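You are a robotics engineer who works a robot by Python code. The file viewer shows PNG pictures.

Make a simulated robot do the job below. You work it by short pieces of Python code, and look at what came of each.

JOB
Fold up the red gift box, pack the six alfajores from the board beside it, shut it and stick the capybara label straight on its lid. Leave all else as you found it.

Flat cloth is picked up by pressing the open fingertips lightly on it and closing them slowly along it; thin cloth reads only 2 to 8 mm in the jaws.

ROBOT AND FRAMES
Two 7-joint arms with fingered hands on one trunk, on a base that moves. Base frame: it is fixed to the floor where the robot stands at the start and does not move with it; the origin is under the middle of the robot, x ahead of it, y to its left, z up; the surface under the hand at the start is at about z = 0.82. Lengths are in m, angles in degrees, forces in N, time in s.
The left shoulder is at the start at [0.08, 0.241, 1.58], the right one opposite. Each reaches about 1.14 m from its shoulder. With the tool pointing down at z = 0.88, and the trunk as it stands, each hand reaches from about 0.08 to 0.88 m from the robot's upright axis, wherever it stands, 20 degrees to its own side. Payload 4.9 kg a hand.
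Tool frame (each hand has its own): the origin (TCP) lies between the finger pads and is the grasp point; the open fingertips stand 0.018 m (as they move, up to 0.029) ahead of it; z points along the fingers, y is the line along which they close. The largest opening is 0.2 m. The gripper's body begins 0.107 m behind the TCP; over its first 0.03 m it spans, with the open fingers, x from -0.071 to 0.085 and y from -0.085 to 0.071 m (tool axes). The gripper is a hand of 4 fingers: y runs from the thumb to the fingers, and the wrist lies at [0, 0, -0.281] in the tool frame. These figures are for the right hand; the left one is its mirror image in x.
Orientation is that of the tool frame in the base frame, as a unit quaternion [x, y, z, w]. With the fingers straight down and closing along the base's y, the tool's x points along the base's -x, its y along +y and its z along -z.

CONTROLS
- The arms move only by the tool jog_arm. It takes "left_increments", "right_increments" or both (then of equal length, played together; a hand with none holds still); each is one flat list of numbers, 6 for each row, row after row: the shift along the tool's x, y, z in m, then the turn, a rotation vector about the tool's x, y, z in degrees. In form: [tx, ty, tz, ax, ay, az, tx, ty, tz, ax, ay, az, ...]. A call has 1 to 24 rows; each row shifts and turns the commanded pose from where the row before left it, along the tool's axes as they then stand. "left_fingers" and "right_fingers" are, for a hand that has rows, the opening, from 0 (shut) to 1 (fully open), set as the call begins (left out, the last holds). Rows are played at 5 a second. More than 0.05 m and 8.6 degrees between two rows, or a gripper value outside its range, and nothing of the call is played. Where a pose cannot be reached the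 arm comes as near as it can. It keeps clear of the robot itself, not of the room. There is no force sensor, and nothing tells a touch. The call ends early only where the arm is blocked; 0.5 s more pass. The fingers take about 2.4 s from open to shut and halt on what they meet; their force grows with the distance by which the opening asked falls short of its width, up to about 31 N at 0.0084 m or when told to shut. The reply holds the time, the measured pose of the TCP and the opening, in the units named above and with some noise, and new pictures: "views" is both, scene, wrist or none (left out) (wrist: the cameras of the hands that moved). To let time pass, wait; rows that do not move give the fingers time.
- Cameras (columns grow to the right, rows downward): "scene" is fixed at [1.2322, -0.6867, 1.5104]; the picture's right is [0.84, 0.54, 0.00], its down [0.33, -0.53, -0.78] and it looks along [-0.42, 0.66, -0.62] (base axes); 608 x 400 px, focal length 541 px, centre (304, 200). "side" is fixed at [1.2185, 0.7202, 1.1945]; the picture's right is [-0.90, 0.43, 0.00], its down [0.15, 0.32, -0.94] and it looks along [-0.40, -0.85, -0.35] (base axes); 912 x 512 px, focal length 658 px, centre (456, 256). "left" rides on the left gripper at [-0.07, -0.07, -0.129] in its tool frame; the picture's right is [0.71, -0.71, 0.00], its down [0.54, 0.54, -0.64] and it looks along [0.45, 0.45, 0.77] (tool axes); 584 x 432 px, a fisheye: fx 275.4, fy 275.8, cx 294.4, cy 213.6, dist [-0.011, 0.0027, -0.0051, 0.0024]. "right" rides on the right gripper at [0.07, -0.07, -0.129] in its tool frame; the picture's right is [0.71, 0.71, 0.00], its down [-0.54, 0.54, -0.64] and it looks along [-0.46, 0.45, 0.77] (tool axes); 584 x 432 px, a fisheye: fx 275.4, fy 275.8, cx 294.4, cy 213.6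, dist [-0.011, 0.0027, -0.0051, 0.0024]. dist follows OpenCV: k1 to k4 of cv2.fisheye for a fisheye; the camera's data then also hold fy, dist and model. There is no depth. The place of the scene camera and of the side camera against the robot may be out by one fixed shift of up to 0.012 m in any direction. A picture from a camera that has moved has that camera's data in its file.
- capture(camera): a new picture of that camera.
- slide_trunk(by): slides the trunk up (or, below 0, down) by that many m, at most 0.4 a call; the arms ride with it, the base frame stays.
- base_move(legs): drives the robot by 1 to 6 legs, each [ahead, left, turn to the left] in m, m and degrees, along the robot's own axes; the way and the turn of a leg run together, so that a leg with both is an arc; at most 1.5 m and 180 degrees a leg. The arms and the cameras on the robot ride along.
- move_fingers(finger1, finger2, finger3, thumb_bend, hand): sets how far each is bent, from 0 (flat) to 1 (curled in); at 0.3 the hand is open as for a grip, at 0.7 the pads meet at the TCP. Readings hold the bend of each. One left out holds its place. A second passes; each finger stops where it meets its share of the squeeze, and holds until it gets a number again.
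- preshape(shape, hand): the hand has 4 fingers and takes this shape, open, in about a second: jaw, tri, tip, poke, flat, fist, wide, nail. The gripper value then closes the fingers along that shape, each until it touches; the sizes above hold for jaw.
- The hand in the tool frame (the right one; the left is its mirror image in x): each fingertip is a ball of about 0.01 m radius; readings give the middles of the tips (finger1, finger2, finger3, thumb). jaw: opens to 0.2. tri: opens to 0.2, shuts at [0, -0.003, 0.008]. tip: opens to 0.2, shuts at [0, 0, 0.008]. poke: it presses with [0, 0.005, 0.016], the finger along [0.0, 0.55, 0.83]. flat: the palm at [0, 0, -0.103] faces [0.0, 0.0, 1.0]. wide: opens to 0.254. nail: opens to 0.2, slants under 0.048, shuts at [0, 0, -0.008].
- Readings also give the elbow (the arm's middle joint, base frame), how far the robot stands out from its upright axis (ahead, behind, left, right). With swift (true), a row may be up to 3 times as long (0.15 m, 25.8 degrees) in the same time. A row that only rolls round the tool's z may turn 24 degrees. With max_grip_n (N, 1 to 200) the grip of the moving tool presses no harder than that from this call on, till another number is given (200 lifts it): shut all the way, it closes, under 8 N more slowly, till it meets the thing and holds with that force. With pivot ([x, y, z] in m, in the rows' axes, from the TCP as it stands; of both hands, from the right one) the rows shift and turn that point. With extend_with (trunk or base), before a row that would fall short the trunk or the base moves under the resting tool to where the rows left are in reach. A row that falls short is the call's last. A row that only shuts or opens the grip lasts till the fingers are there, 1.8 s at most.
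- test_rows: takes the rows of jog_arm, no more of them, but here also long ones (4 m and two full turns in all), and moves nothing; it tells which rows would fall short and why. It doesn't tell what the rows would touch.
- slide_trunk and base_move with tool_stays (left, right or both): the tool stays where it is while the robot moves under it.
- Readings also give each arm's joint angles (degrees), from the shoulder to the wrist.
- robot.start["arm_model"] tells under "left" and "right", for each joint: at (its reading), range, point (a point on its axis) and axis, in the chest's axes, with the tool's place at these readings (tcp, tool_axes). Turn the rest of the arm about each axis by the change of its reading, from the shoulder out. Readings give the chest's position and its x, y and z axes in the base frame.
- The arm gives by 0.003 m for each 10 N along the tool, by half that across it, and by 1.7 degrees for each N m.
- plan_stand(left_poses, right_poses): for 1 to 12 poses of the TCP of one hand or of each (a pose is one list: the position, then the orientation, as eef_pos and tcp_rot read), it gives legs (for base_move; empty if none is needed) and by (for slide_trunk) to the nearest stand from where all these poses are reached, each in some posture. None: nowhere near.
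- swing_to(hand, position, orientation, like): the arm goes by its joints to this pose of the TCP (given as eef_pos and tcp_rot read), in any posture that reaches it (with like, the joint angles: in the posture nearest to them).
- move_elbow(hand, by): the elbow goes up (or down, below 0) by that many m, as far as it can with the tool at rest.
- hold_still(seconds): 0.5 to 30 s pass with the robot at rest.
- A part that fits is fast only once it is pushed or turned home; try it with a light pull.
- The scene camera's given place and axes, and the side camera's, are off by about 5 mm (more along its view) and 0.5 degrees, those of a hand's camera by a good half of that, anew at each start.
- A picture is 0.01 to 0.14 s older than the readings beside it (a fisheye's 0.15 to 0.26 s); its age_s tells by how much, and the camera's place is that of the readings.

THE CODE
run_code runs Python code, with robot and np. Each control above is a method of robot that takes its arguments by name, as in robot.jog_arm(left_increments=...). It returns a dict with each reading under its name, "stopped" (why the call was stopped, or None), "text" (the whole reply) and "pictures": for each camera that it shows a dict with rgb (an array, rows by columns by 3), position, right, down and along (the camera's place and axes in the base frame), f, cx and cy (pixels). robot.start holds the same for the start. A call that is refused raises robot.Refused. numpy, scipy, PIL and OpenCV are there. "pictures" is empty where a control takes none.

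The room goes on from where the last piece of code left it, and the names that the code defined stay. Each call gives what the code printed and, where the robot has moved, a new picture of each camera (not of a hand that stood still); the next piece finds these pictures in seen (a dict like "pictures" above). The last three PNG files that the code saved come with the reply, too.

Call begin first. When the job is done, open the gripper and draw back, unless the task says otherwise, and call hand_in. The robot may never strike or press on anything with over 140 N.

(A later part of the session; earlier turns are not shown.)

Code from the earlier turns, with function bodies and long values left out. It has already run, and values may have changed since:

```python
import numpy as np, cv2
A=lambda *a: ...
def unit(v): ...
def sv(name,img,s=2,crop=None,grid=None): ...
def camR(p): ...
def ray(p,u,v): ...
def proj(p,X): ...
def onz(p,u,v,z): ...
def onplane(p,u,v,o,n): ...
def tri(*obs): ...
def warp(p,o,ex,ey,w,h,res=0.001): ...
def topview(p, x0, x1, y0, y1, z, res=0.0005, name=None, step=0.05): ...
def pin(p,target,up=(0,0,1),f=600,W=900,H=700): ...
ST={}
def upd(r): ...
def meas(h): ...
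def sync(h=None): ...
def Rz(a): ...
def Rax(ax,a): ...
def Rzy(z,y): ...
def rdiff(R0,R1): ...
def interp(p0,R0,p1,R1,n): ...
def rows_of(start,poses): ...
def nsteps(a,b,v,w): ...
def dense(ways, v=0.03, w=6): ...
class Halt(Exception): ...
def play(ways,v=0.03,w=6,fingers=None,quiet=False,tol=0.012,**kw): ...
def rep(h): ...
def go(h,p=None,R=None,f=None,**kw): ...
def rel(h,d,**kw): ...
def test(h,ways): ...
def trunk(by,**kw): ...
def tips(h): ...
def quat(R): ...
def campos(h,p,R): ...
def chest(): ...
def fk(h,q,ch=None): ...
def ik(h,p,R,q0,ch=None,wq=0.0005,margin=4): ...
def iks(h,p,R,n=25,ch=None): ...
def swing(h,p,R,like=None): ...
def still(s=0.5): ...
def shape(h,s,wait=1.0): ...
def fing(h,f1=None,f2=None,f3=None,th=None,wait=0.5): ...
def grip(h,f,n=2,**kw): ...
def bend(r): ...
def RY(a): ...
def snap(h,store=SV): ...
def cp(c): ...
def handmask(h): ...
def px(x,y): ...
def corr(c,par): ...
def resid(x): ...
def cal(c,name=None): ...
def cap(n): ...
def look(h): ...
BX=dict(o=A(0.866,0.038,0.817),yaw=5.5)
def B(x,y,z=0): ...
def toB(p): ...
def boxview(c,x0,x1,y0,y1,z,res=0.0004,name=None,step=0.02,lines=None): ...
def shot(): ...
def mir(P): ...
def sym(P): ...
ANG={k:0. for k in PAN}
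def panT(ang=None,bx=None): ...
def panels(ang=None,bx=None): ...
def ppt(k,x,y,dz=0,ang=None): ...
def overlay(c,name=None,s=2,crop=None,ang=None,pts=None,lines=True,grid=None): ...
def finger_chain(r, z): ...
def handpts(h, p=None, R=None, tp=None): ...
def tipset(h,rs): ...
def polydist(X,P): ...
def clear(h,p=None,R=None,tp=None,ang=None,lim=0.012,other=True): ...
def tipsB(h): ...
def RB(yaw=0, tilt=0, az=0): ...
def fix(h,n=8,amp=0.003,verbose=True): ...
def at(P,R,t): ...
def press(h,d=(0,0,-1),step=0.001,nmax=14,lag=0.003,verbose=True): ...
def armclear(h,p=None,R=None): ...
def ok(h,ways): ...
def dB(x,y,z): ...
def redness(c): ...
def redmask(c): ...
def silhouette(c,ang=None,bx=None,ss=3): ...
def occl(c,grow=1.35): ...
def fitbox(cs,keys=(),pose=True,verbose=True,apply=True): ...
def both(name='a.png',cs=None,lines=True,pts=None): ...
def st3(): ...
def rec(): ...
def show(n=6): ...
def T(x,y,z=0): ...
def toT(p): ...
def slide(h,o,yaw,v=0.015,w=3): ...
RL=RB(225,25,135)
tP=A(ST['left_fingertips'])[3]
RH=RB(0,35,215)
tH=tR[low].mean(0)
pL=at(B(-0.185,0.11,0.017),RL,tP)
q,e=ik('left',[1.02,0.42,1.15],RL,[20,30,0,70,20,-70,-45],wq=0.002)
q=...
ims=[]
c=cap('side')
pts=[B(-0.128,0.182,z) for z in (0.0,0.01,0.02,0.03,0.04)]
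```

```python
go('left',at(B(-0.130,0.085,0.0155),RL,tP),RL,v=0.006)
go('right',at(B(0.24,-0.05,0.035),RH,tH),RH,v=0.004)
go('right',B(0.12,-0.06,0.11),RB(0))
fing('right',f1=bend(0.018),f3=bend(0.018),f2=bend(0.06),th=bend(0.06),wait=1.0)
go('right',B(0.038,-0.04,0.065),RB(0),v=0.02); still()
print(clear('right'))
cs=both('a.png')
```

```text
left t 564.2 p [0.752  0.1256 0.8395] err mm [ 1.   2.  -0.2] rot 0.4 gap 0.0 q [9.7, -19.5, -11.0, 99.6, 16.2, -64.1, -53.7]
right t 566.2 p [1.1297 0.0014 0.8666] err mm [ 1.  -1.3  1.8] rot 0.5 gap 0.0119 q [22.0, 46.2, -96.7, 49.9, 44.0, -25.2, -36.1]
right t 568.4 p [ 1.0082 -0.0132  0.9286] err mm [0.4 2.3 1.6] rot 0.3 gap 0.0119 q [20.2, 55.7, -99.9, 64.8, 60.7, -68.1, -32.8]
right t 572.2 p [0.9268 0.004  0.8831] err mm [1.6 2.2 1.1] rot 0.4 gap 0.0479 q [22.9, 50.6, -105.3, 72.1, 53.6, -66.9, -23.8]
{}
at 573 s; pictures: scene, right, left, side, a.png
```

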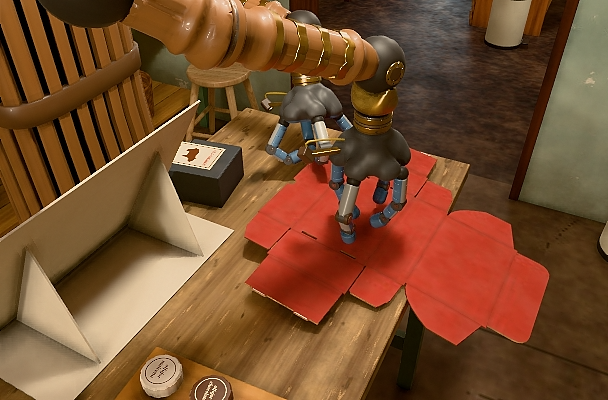

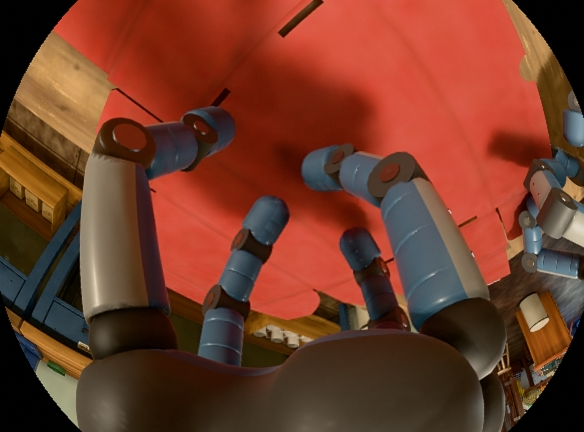

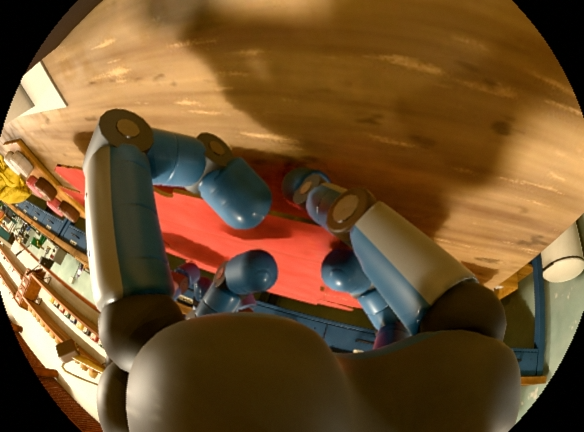

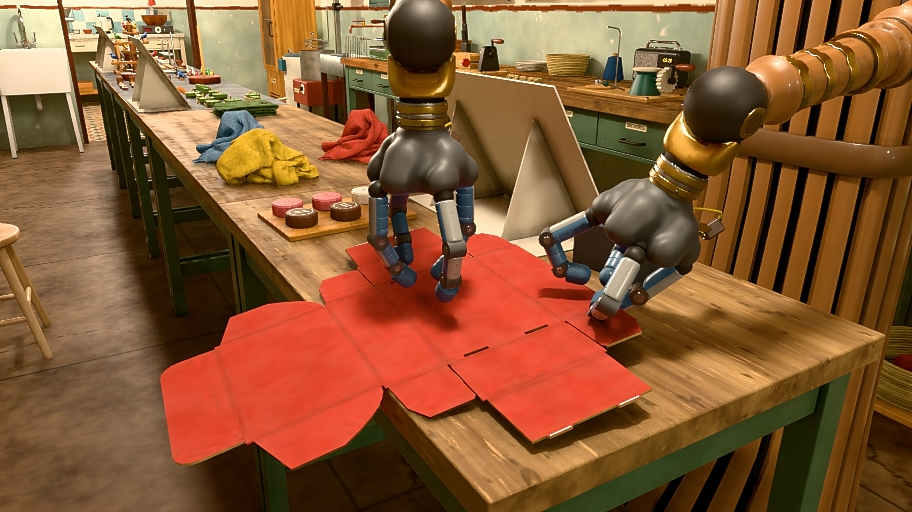

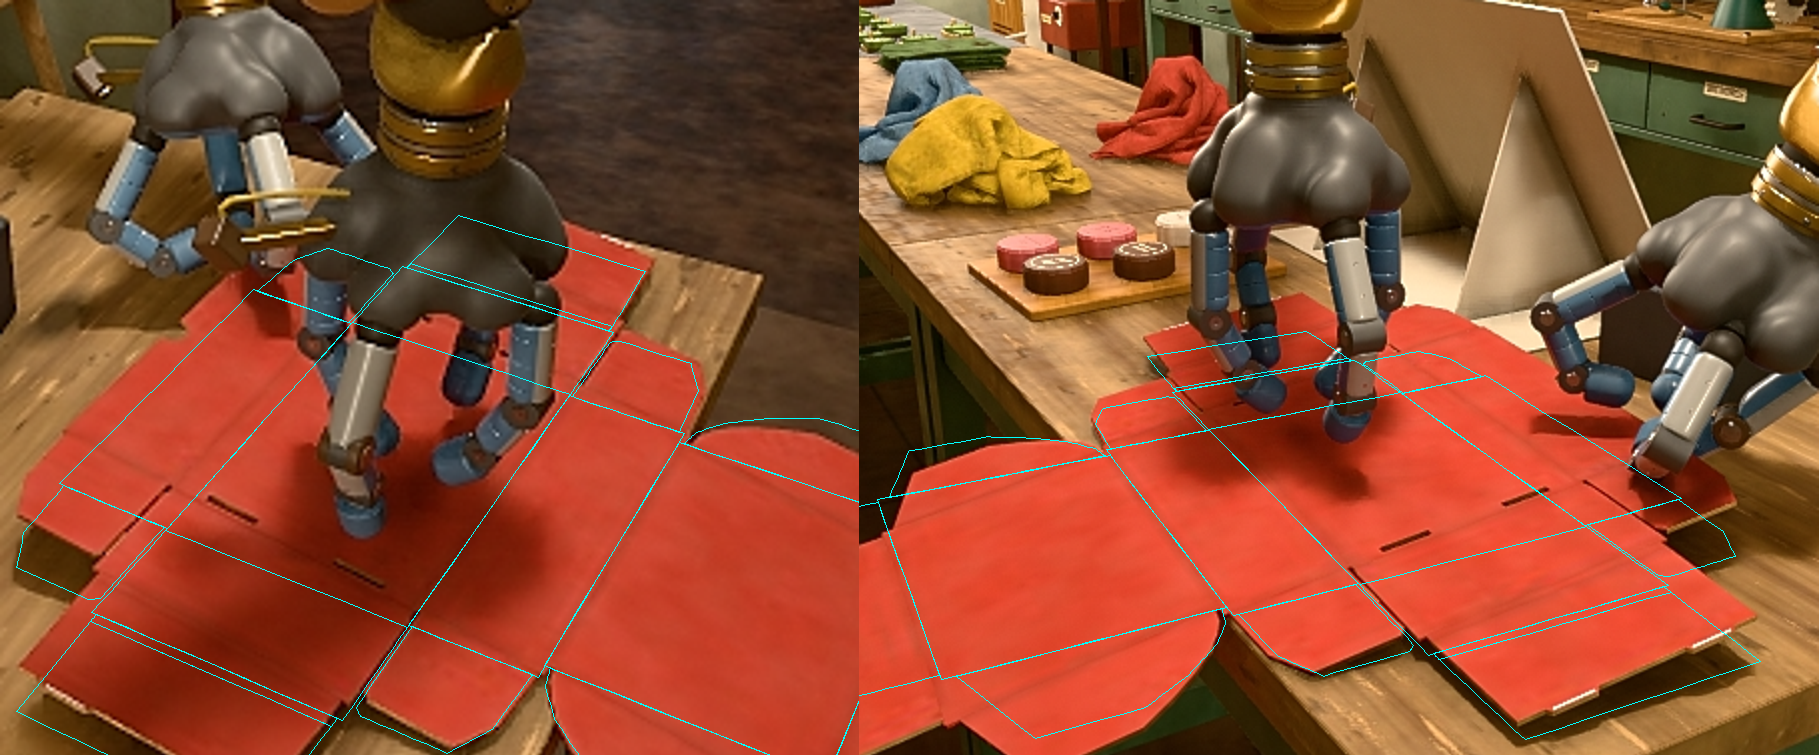

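```python
play({'right':[(B(0.038,-0.04,0.029),RB(0))],'left':[(at(B(-0.125,0.083,0.0155),RL,tP),RL)]},v=0.004)
press('right',lag=0.004)
ANG['F']=30
cs=[cap('scene'),cap('side')]; fitbox(cs,['F']); both('a.png',cs); print(ST['left_fingertips'][3],tipsB('left')[3])
```

```text
right t 574.9 p [0.9275 0.0027 0.848 ] err mm [2.3 0.9 2. ] rot 0.2 gap 0.0485 q [20.3, 48.8, -105.1, 65.6, 54.3, -63.0, -26.3]
left t 574.9 p [0.7556 0.1225 0.8403] err mm [-0.4  0.7  0.6] rot 0.1 gap 0.0 q [9.6, -18.9, -11.4, 99.2, 16.1, -64.1, -53.2]
right lags [4.  2.6 3.3 3.5 3.9] tips [[19.1, -40.3, 21.3], [34.3, 21.1, 20.9], [57.8, -39.1, 19.8], [37.6, -98.3, 19.9]]
fit cost 11667->4218 shift mm [12.  0.] o [0.8979 0.0405 0.817 ] yaw 0.10 {'F': np.float64(26.0)}
[0.0004, -0.0002, 0.0072] [-139.5868   80.6848   16.6851]
at 581 s; pictures: scene, right, left, side, a.png
```

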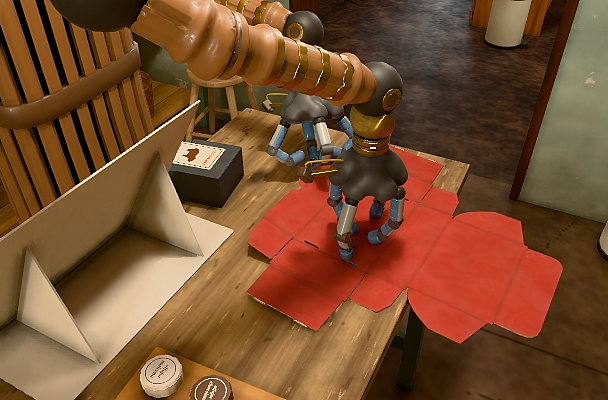

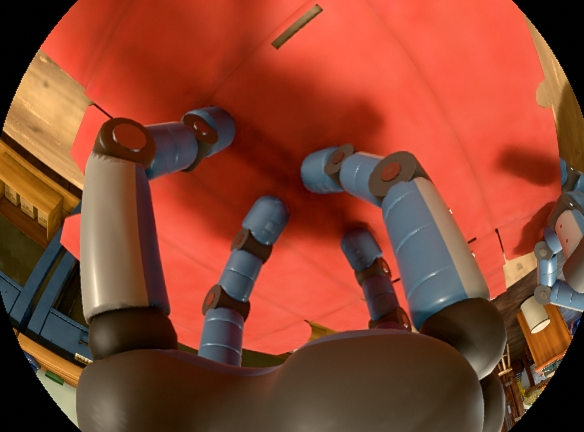

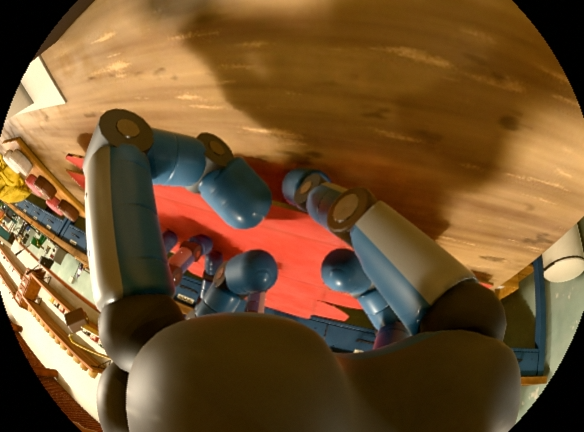

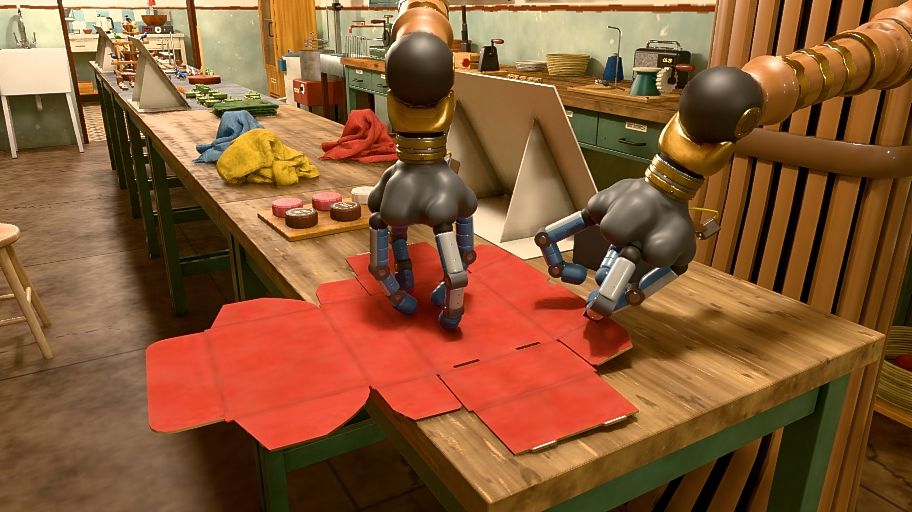

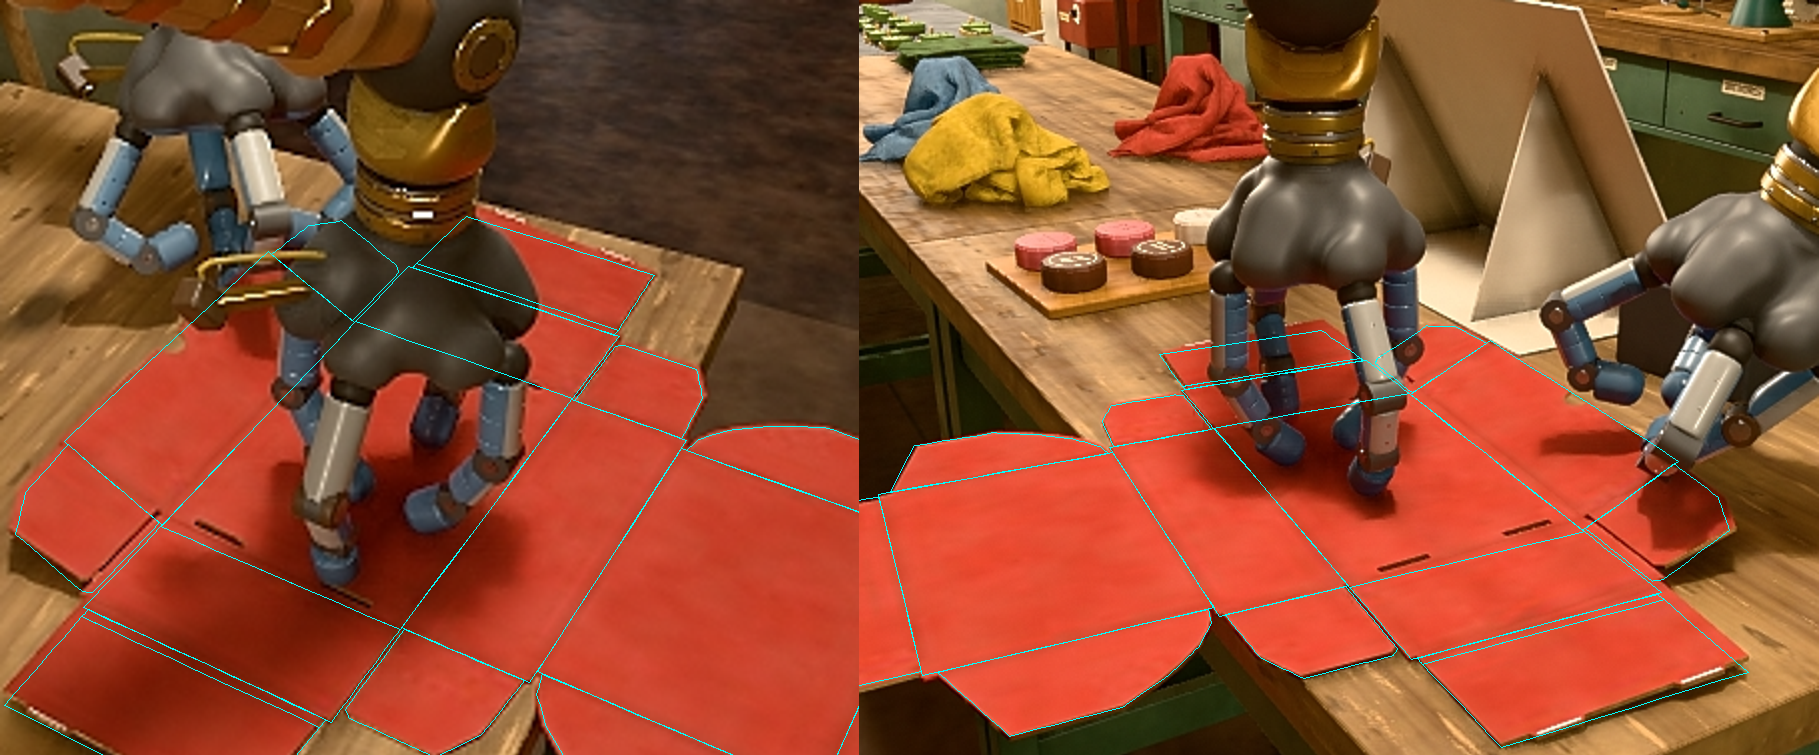

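```python
rel('right',[0,0,-0.003],v=0.002)
go('left',at(B(-0.130,0.08,0.0165),RL,tP),RL,v=0.002)
rel('right',[0,0,-0.002],v=0.002); still()
print(tipsB('right').round(1),ST['right_fingertips'])
cs=[cap('scene'),cap('side')]; fitbox(cs,['F']); both('a.png',cs); print(ST['left_fingertips'][3],tipsB('left')[3])
```

```text
right t 582.0 p [0.9245 0.0032 0.843 ] err mm [-0.7  1.4  5. ] rot 0.8 gap 0.0467 q [20.1, 48.3, -104.8, 64.6, 54.5, -62.1, -27.3]
left t 583.6 p [0.765  0.1237 0.8411] err mm [-0.6  1.   0.4] rot 0.2 gap 0.0 q [9.6, -17.7, -11.5, 98.4, 16.2, -64.5, -52.9]
right t 584.3 p [0.9277 0.003  0.8422] err mm [2.5 1.2 6.2] rot 0.4 gap 0.0481 q [19.6, 48.4, -104.7, 64.3, 54.0, -62.3, -26.6]
[[  8.7 -38.9  17.4]
 [ 26.9  22.8  17.1]
 [ 46.8 -36.3  16.7]
 [ 29.  -97.   16.1]] [[0.0185, -0.0014, 0.0074], [-0.0015, 0.0598, 0.0081], [-0.0197, 0.0002, 0.0081], [-0.0002, -0.06, 0.0083]]
fit cost 11704->2949 shift mm [9. 1.] o [0.9069 0.0415 0.817 ] yaw -2.90 {'F': np.float64(21.0)}
[-0.0004, 0.0, 0.0085] [-142.9978   72.6201   16.0874]
at 585 s; pictures: scene, left, side, a.png
```

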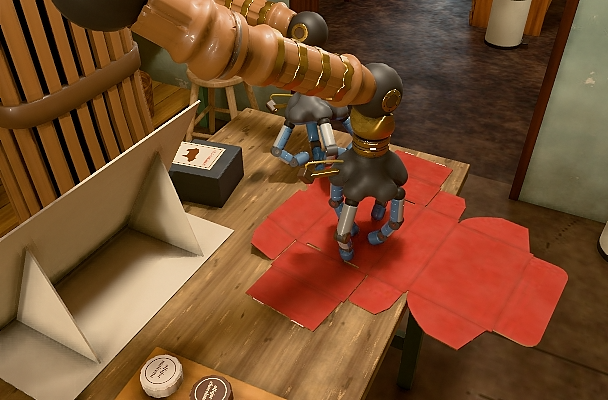

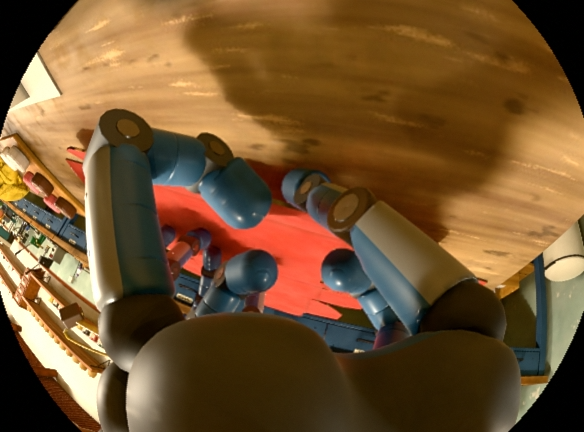

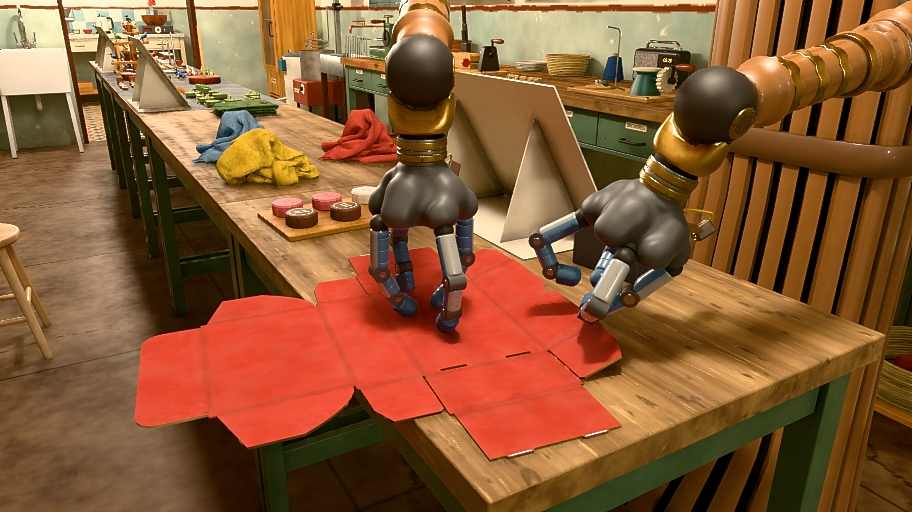

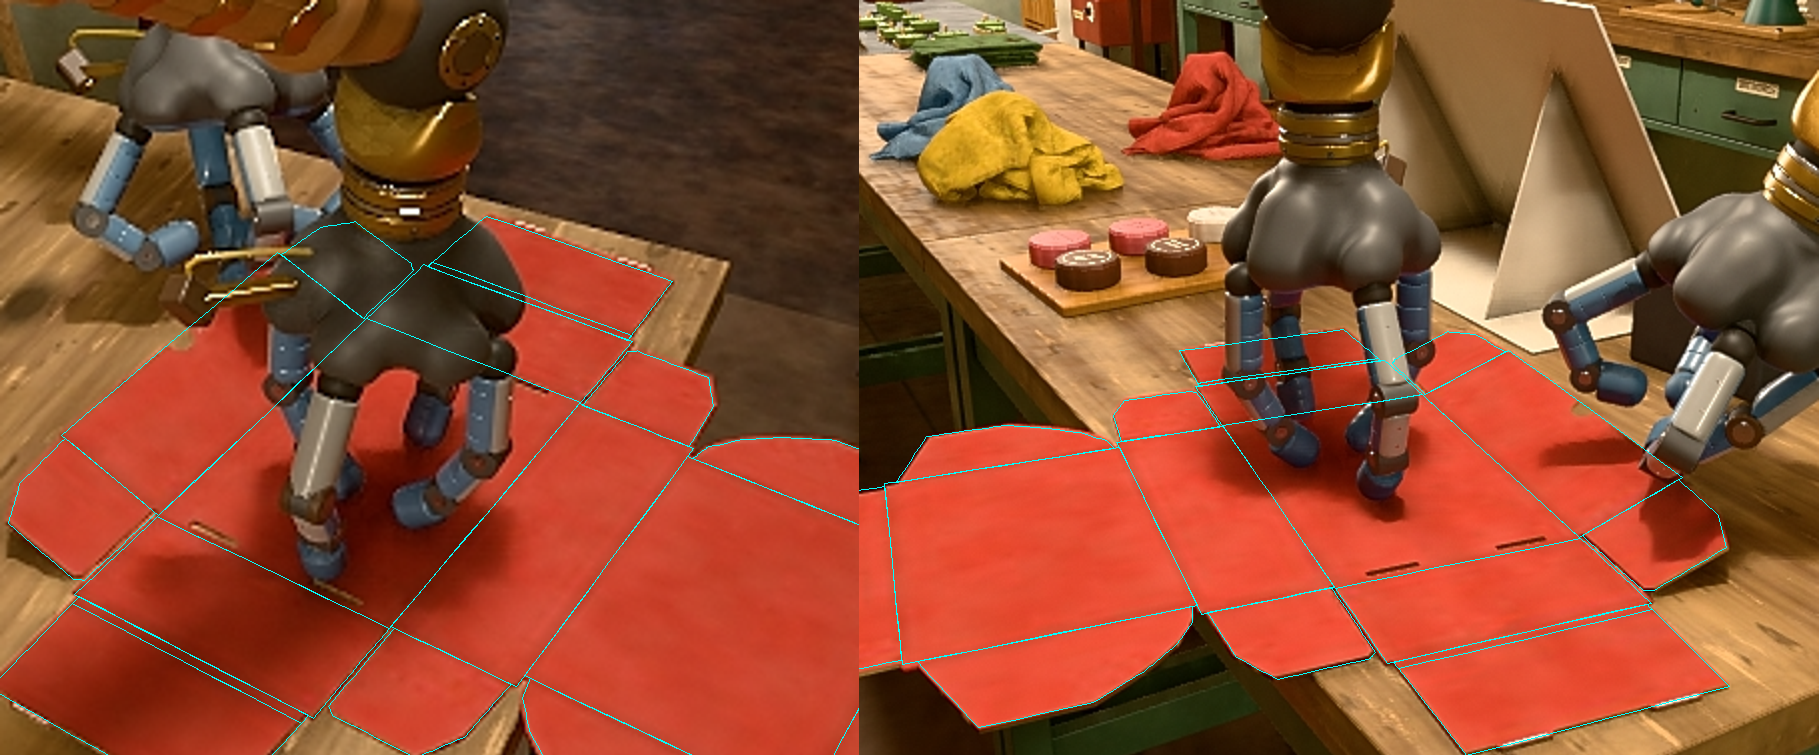

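```python
def arcF(th,y=0.073): return ppt('F',-0.0745-(0.069-0.012*np.radians(th-21)),y,-0.012,ang={'F':th})
for th in (55,90,110,125):
    print(th,toB(arcF(th)),clear('left',at(arcF(th),RL,tP),RL,ang={'F':th}),clear('right',ang={'F':th},other=False))
play({'left':[(at(arcF(th),RL,tP),RL) for th in np.arange(24,56,3)]},v=0.004); still()
ANG['F']=54
cs=[cap('scene'),cap('side')]; fitbox(cs,['F']); both('a.png',cs); print(ST['left_fingertips'][3],tipsB('left')[3])
```

```text
55 [-0.1198  0.073   0.0453] {'F': (1.4, 51), 'hand': 41.1} {'base': (4.1, 51), 'table': (5.6, 51)}
90 [-0.0865  0.073   0.056 ] {'F': (1.0, 51), 'FL': (11.5, 35), 'hand': 16.7} {'base': (4.1, 51), 'table': (5.6, 51)}
110 [-0.0686  0.073   0.0529] {'F': (0.9, 51), 'FL': (10.4, 35), 'hand': 9.7} {'base': (4.1, 51), 'F': (2.6, 5), 'table': (5.6, 51)}
125 [-0.0572  0.073   0.0471] {'F': (0.8, 51), 'hand': 7.1} {'base': (4.1, 51), 'F': (-6.6, 6), 'table': (5.6, 51)}
left t 587.5 p [0.7873 0.1236 0.8681] err mm [-0.6  0.6 -0.8] rot 0.3 gap 0.0 q [9.2, -15.7, -12.1, 100.8, 15.6, -68.5, -50.5]
fit cost 4140->3037 shift mm [2.  0.5] o [0.9089 0.042  0.817 ] yaw -3.50 {'F': np.float64(48.0)}
[-0.0004, 0.0, 0.0085] [-123.9693   71.942    43.5807]
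at 588 s; pictures: scene, left, side, a.png
```

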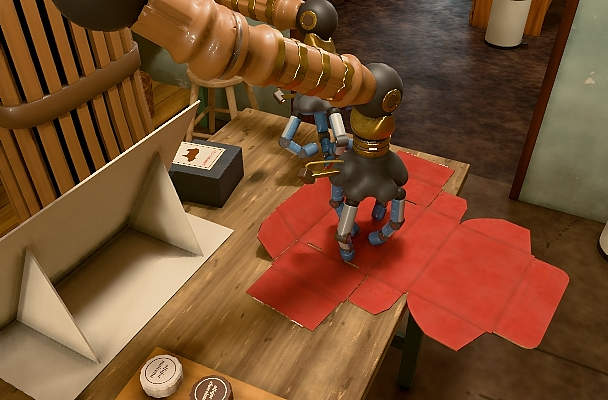

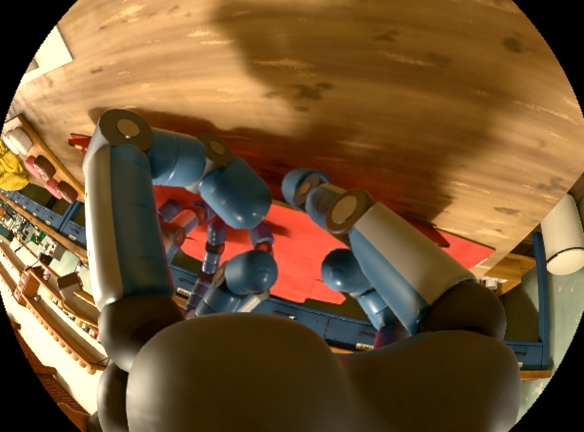

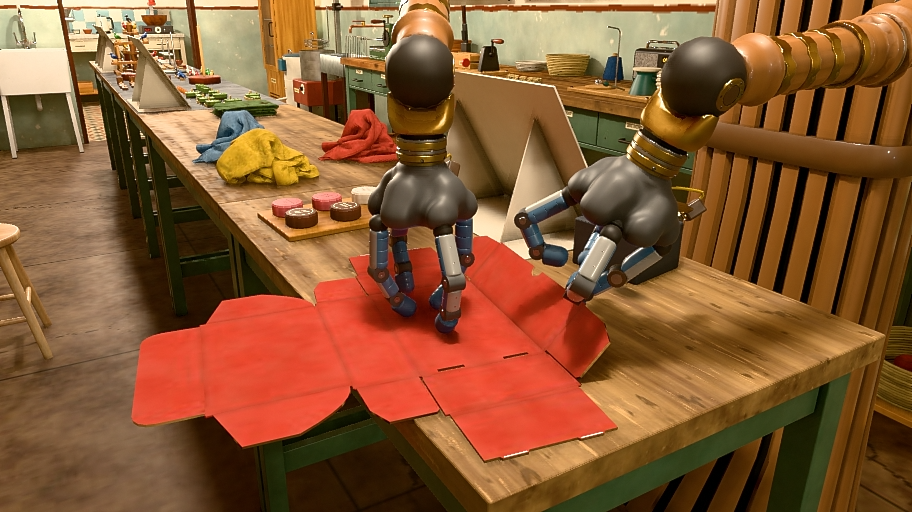

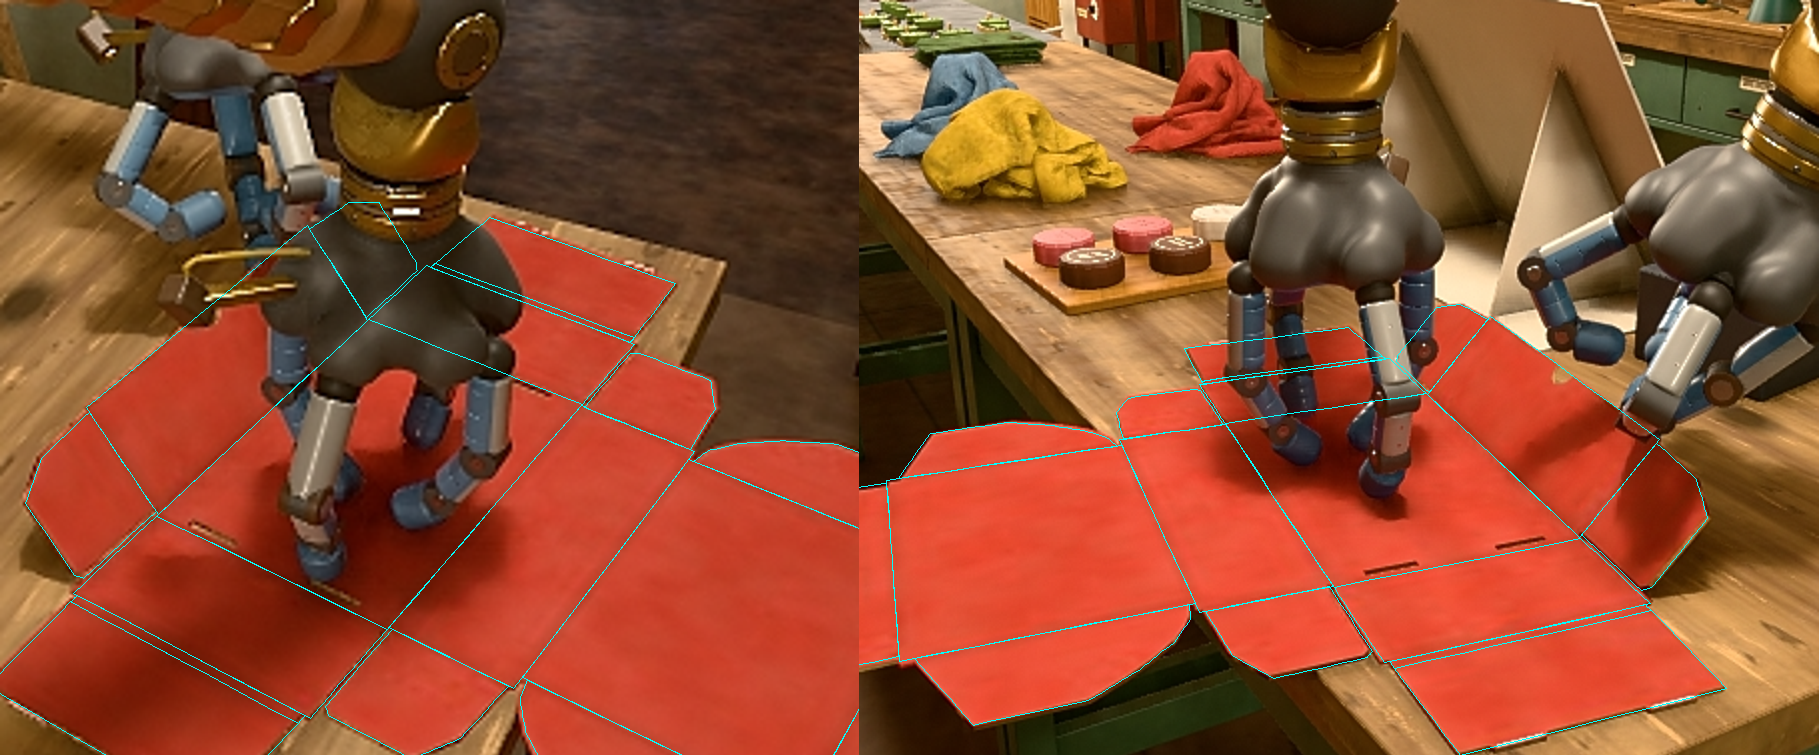

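```python
play({'left':[(at(arcF(th,0.078),RL,tP),RL) for th in np.arange(54,95,4)]},v=0.004); still()
ANG['F']=88
cs=[cap('scene'),cap('side')]; fitbox(cs,['F']); both('a.png',cs); print(tipsB('left')[3],clear('left'),clear('right'))
play({'left':[(at(arcF(th,0.078),RL,tP),RL) for th in np.arange(86,35,-5)]},v=0.005); still(1)
ANG['F']=65
cs=[cap('scene'),cap('side')]; fitbox(cs,['F']); both('b.png',cs)
still(10); cs=[cap('scene'),cap('side')]; fitbox(cs,['F'])
```

```text
left t 592.0 p [0.8281 0.1285 0.8816] err mm [-0.8  1.1  1.5] rot 0.3 gap 0.0 q [8.9, -10.6, -12.6, 98.3, 15.9, -70.6, -48.7]
fit cost 18741->3515 shift mm [16.5  2. ] o [0.9254 0.044  0.817 ] yaw -9.35 {'F': np.float64(69.0)}
[-106.9337   64.4291   58.1635] {'F': (-0.5, 51), 'hand': 17.2} {'base': (3.3, 12), 'R': (11.9, 51), 'table': (4.8, 12), 'hand': 17.2}
left t 598.3 p [0.8036 0.1457 0.8562] err mm [0.7 0.4 1.5] rot 0.3 gap 0.0 q [12.2, -13.4, -12.0, 97.1, 17.1, -68.0, -53.9]
fit cost 12009->3311 shift mm [9.5 1. ] o [0.9349 0.045  0.817 ] yaw -13.25 {'F': np.float64(46.0)}
fit cost 3221->3203 shift mm [0.  0.5] o [0.9349 0.0455 0.817 ] yaw -13.25 {'F': np.float64(46.0)}
at 609 s; pictures: scene, left, side, a.png, b.png
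```

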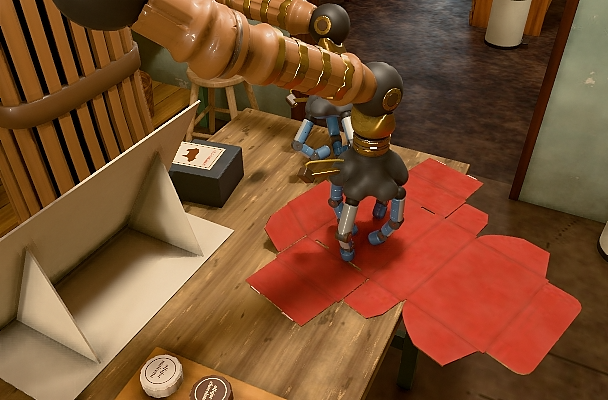

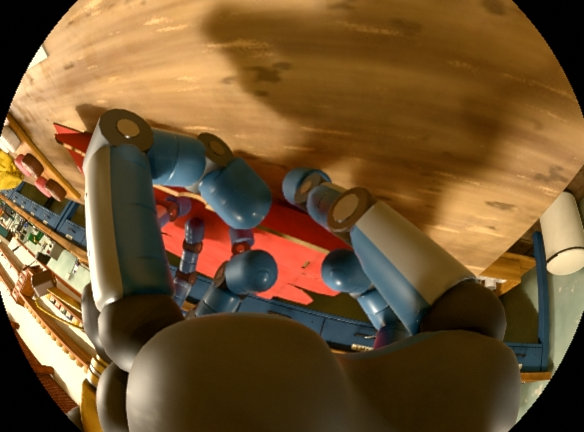

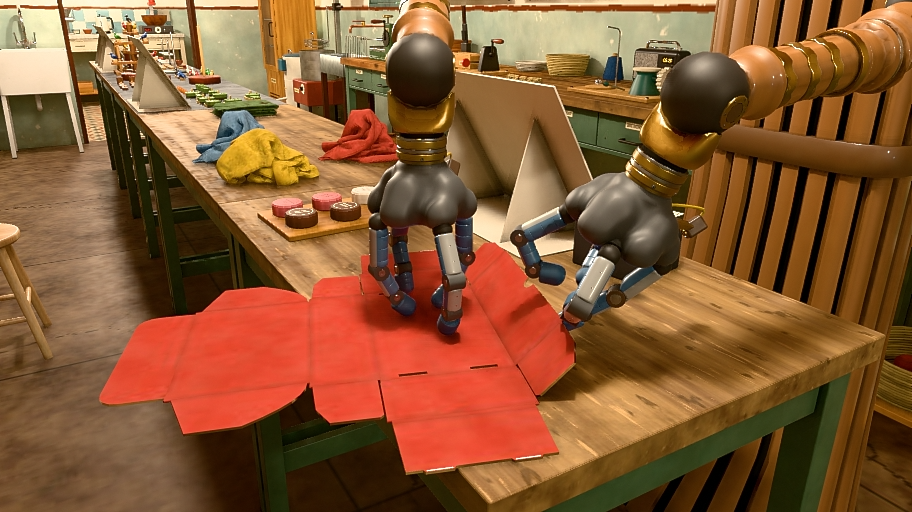

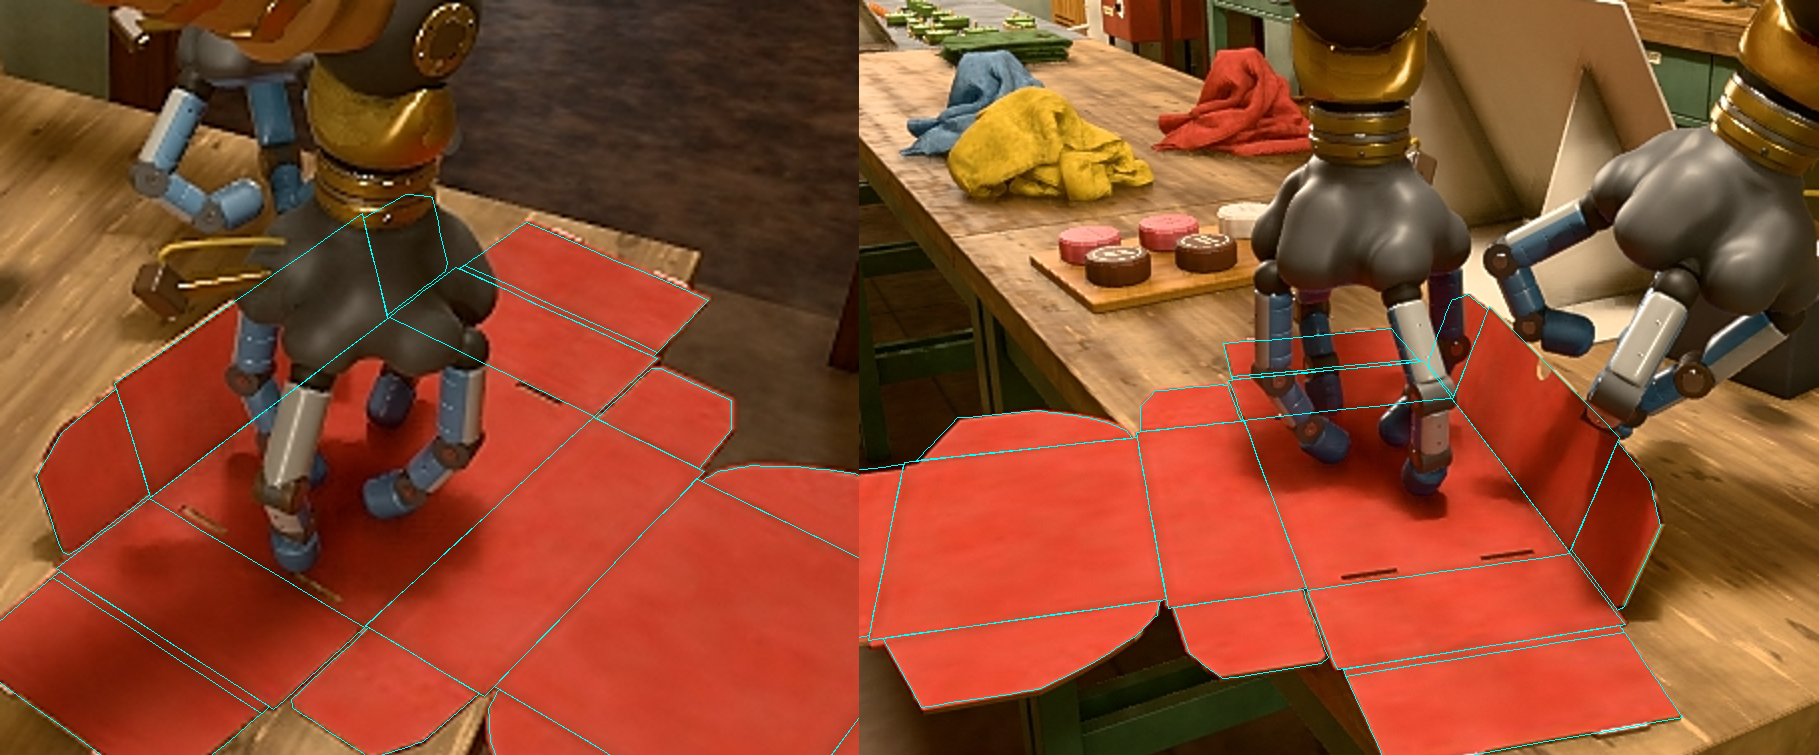

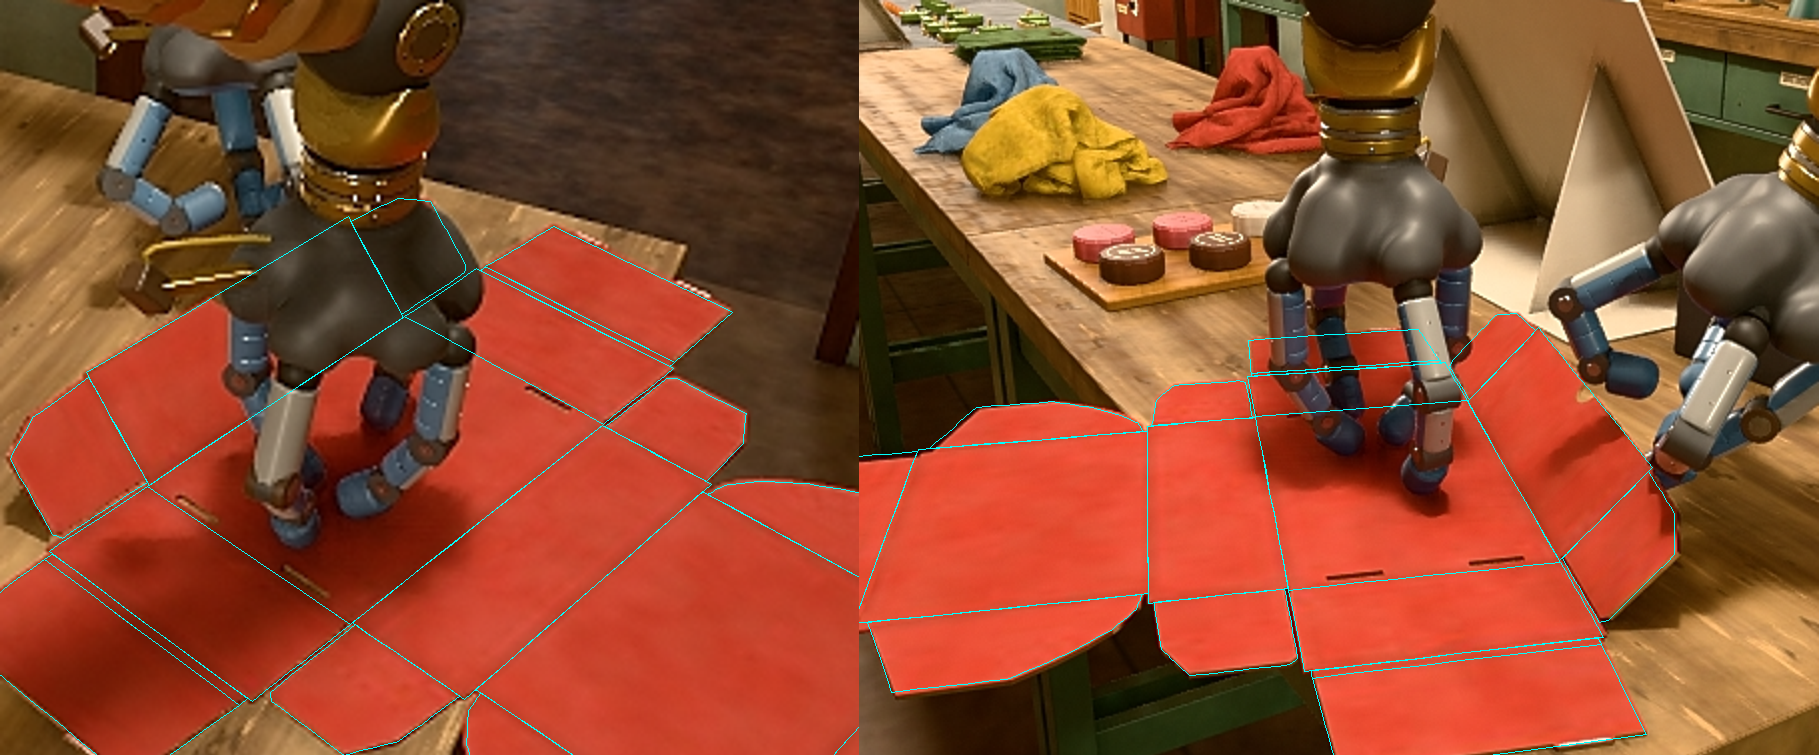

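```python
rel('left',dB(-0.04,0,0.03),v=0.01)
rel('right',[0,0,0.05],v=0.008)
fing('right',f2=bend(0.085),th=bend(0.085),f1=0.64,wait=1.0)
fing('right',f3=1.0,wait=2.5); print(ST['right_fingertips'])
cs=[cap('scene'),cap('side')]; fitbox(cs,['F']); print(toT(BX['o']))
RH=RB(0,14,0); tH=A(0,0,0.008)
pH=at(B(0.028,0.0,0.017),RH,tH); print(armclear('right',pH,RH),clear('right',pH,RH,other=False,ang={'F':125}))
RL=RB(255,38,165)
def arcF(th,y=0.04): return ppt('F',-0.0745-(0.063-0.008*np.radians(th-45)),y,-0.012,ang={'F':th})
for th in (40,90,115,130):
    pL=at(arcF(th),RL,tP)
    print(th,toB(arcF(th)),clear('left',pL,RL,ang={'F':th},other=handpts('right',pH,RH)),armclear('left',pL,RL))
```

```text
left t 610.8 p [0.7629 0.1562 0.8863] err mm [-1.   1.7  1.6] rot 0.3 gap 0.0 q [12.3, -19.0, -9.4, 105.7, 17.2, -71.8, -55.9]
right t 612.6 p [0.9256 0.0024 0.8861] err mm [0.4 0.6 0.1] rot 0.3 gap 0.0484 q [23.3, 51.0, -105.6, 72.7, 54.0, -67.1, -23.6]
[[0.0246, 0.0004, 0.0082], [-0.0006, 0.0841, 0.0079], [0.0254, 0.0006, -0.0573], [-0.0006, -0.086, 0.0076]]
fit cost 3193->3183 shift mm [-0.5  0. ] o [0.9344 0.0455 0.817 ] yaw -13.25 {'F': np.float64(46.5)}
[0.0633 0.001  0.    ]
{'q': [-7.0, 50.0, -83.0, 21.0, 79.0, -65.0, -45.0], 'e': np.float64(0.0), 'card': 0.189, 'elbow': [0.74, -0.15, 1.36]} {'base': (5.1, 25), 'F': (10.2, 6), 'table': (6.6, 25)}
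40 [-0.131   0.04    0.0333] {'F': (1.4, 51)} {'q': [16.0, -19.0, -15.0, 96.0, 22.0, -48.0, -47.0], 'e': np.float64(0.0), 'card': 0.243, 'elbow': [0.27, 0.16, 1.2]}
90 [-0.0865  0.04    0.0582] {'F': (1.2, 51), 'hand': 39.0} {'q': [14.0, -15.0, -18.0, 96.0, 19.0, -51.0, -40.0], 'e': np.float64(0.0), 'card': 0.233, 'elbow': [0.3, 0.18, 1.2]}
115 [-0.0629  0.04    0.0548] {'F': (1.1, 51), 'hand': 18.3} {'q': [13.0, -11.0, -18.0, 93.0, 19.0, -50.0, -38.0], 'e': np.float64(0.0), 'card': 0.23, 'elbow': [0.32, 0.19, 1.19]}
130 [-0.0508  0.04    0.0484] {'F': (1.1, 51), 'hand': 9.5} {'q': [12.0, -10.0, -18.0, 91.0, 19.0, -49.0, -37.0], 'e': np.float64(0.0), 'card': 0.228, 'elbow': [0.34, 0.19, 1.19]}
at 618 s; pictures: scene, right, left, side
```

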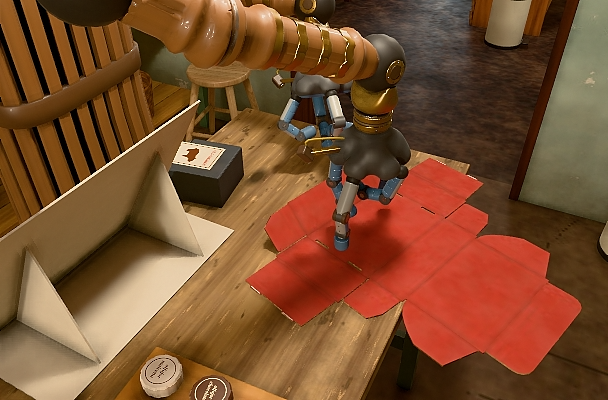

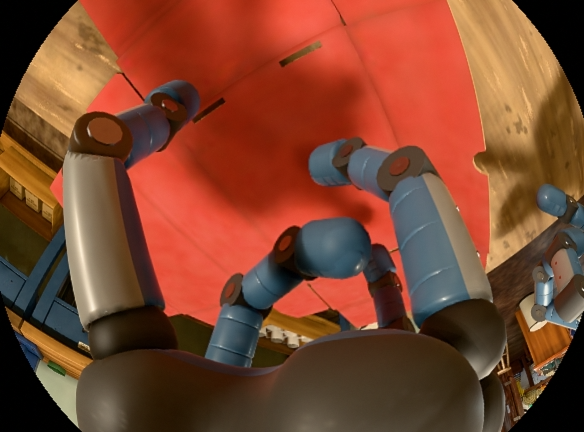

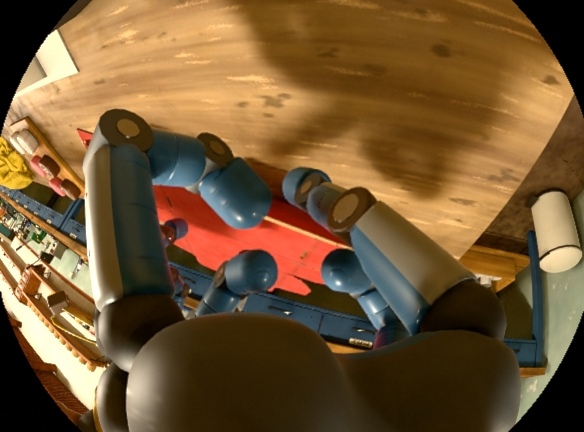

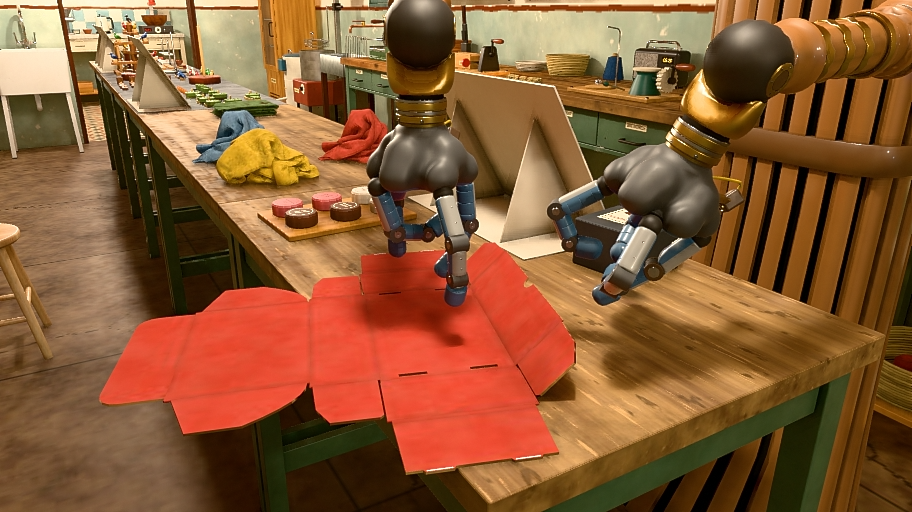

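```python
go('right',T(0.08,-0.2,0.22),RB(0))
shape('right','poke',1.5)
go('left',B(-0.22,0.08,0.16),RB(180,35,180)); shape('left','jaw',1.5); grip('left',0.28,10); still()
RG=RB(135,90-ANG['F'],180); tG=A(0,0,0.008)
pG=at(ppt('F',-0.0745-0.05,0.035),RG,tG); pG0=at(ppt('F',-0.0745-0.11,0.035),RG,tG)
print(clear('left',pG,RG),armclear('left',pG,RG)); ok('left',[(pG0,RG),(pG,RG)])
go('left',pG0,RG); fix('left',6)
go('left',pG,RG,v=0.012); still()
cs=both('a.png'); overlay(cap('left'),'b.png',2)
```

```text
right t 620.4 p [ 0.9722 -0.1512  1.0353] err mm [ 1.9  1.7 -1.7] rot 0.2 gap 0.0737 q [45.5, 61.0, -104.1, 93.4, 59.8, -79.3, -16.6]
left t 627.1 p [0.7388 0.1749 0.9777] err mm [0.2 1.1 0.7] rot 0.6 gap 0.0 q [-6.3, -32.0, -0.3, 123.3, 7.9, -57.0, -104.6]
{'table': (8.9, 12)} {'q': [-22.0, -19.0, 2.0, 95.0, -0.0, -33.0, -134.0], 'e': np.float64(0.0), 'card': 0.197, 'elbow': [0.26, 0.24, 1.2]}
left t 637.1 p [0.791  0.1145 0.9043] err mm [ 0.2 -0.8  0.2] rot 0.2 gap 0.0572 q [-22.3, -26.3, 1.7, 106.3, -1.5, -36.2, -131.9]
fix left [-1.  -0.1  0.5] [ 0.11 -0.1   0.05] sd [0.8 0.7 0.3] [0.13 0.16 0.14]
left t 645.9 p [0.8299 0.1056 0.8609] err mm [-1.1 -0.2  0.3] rot 0.2 gap 0.0572 q [-23.6, -19.7, 3.0, 95.8, -1.2, -32.6, -131.9]
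at 646 s; pictures: scene, right, left, side, a.png, b.png
```

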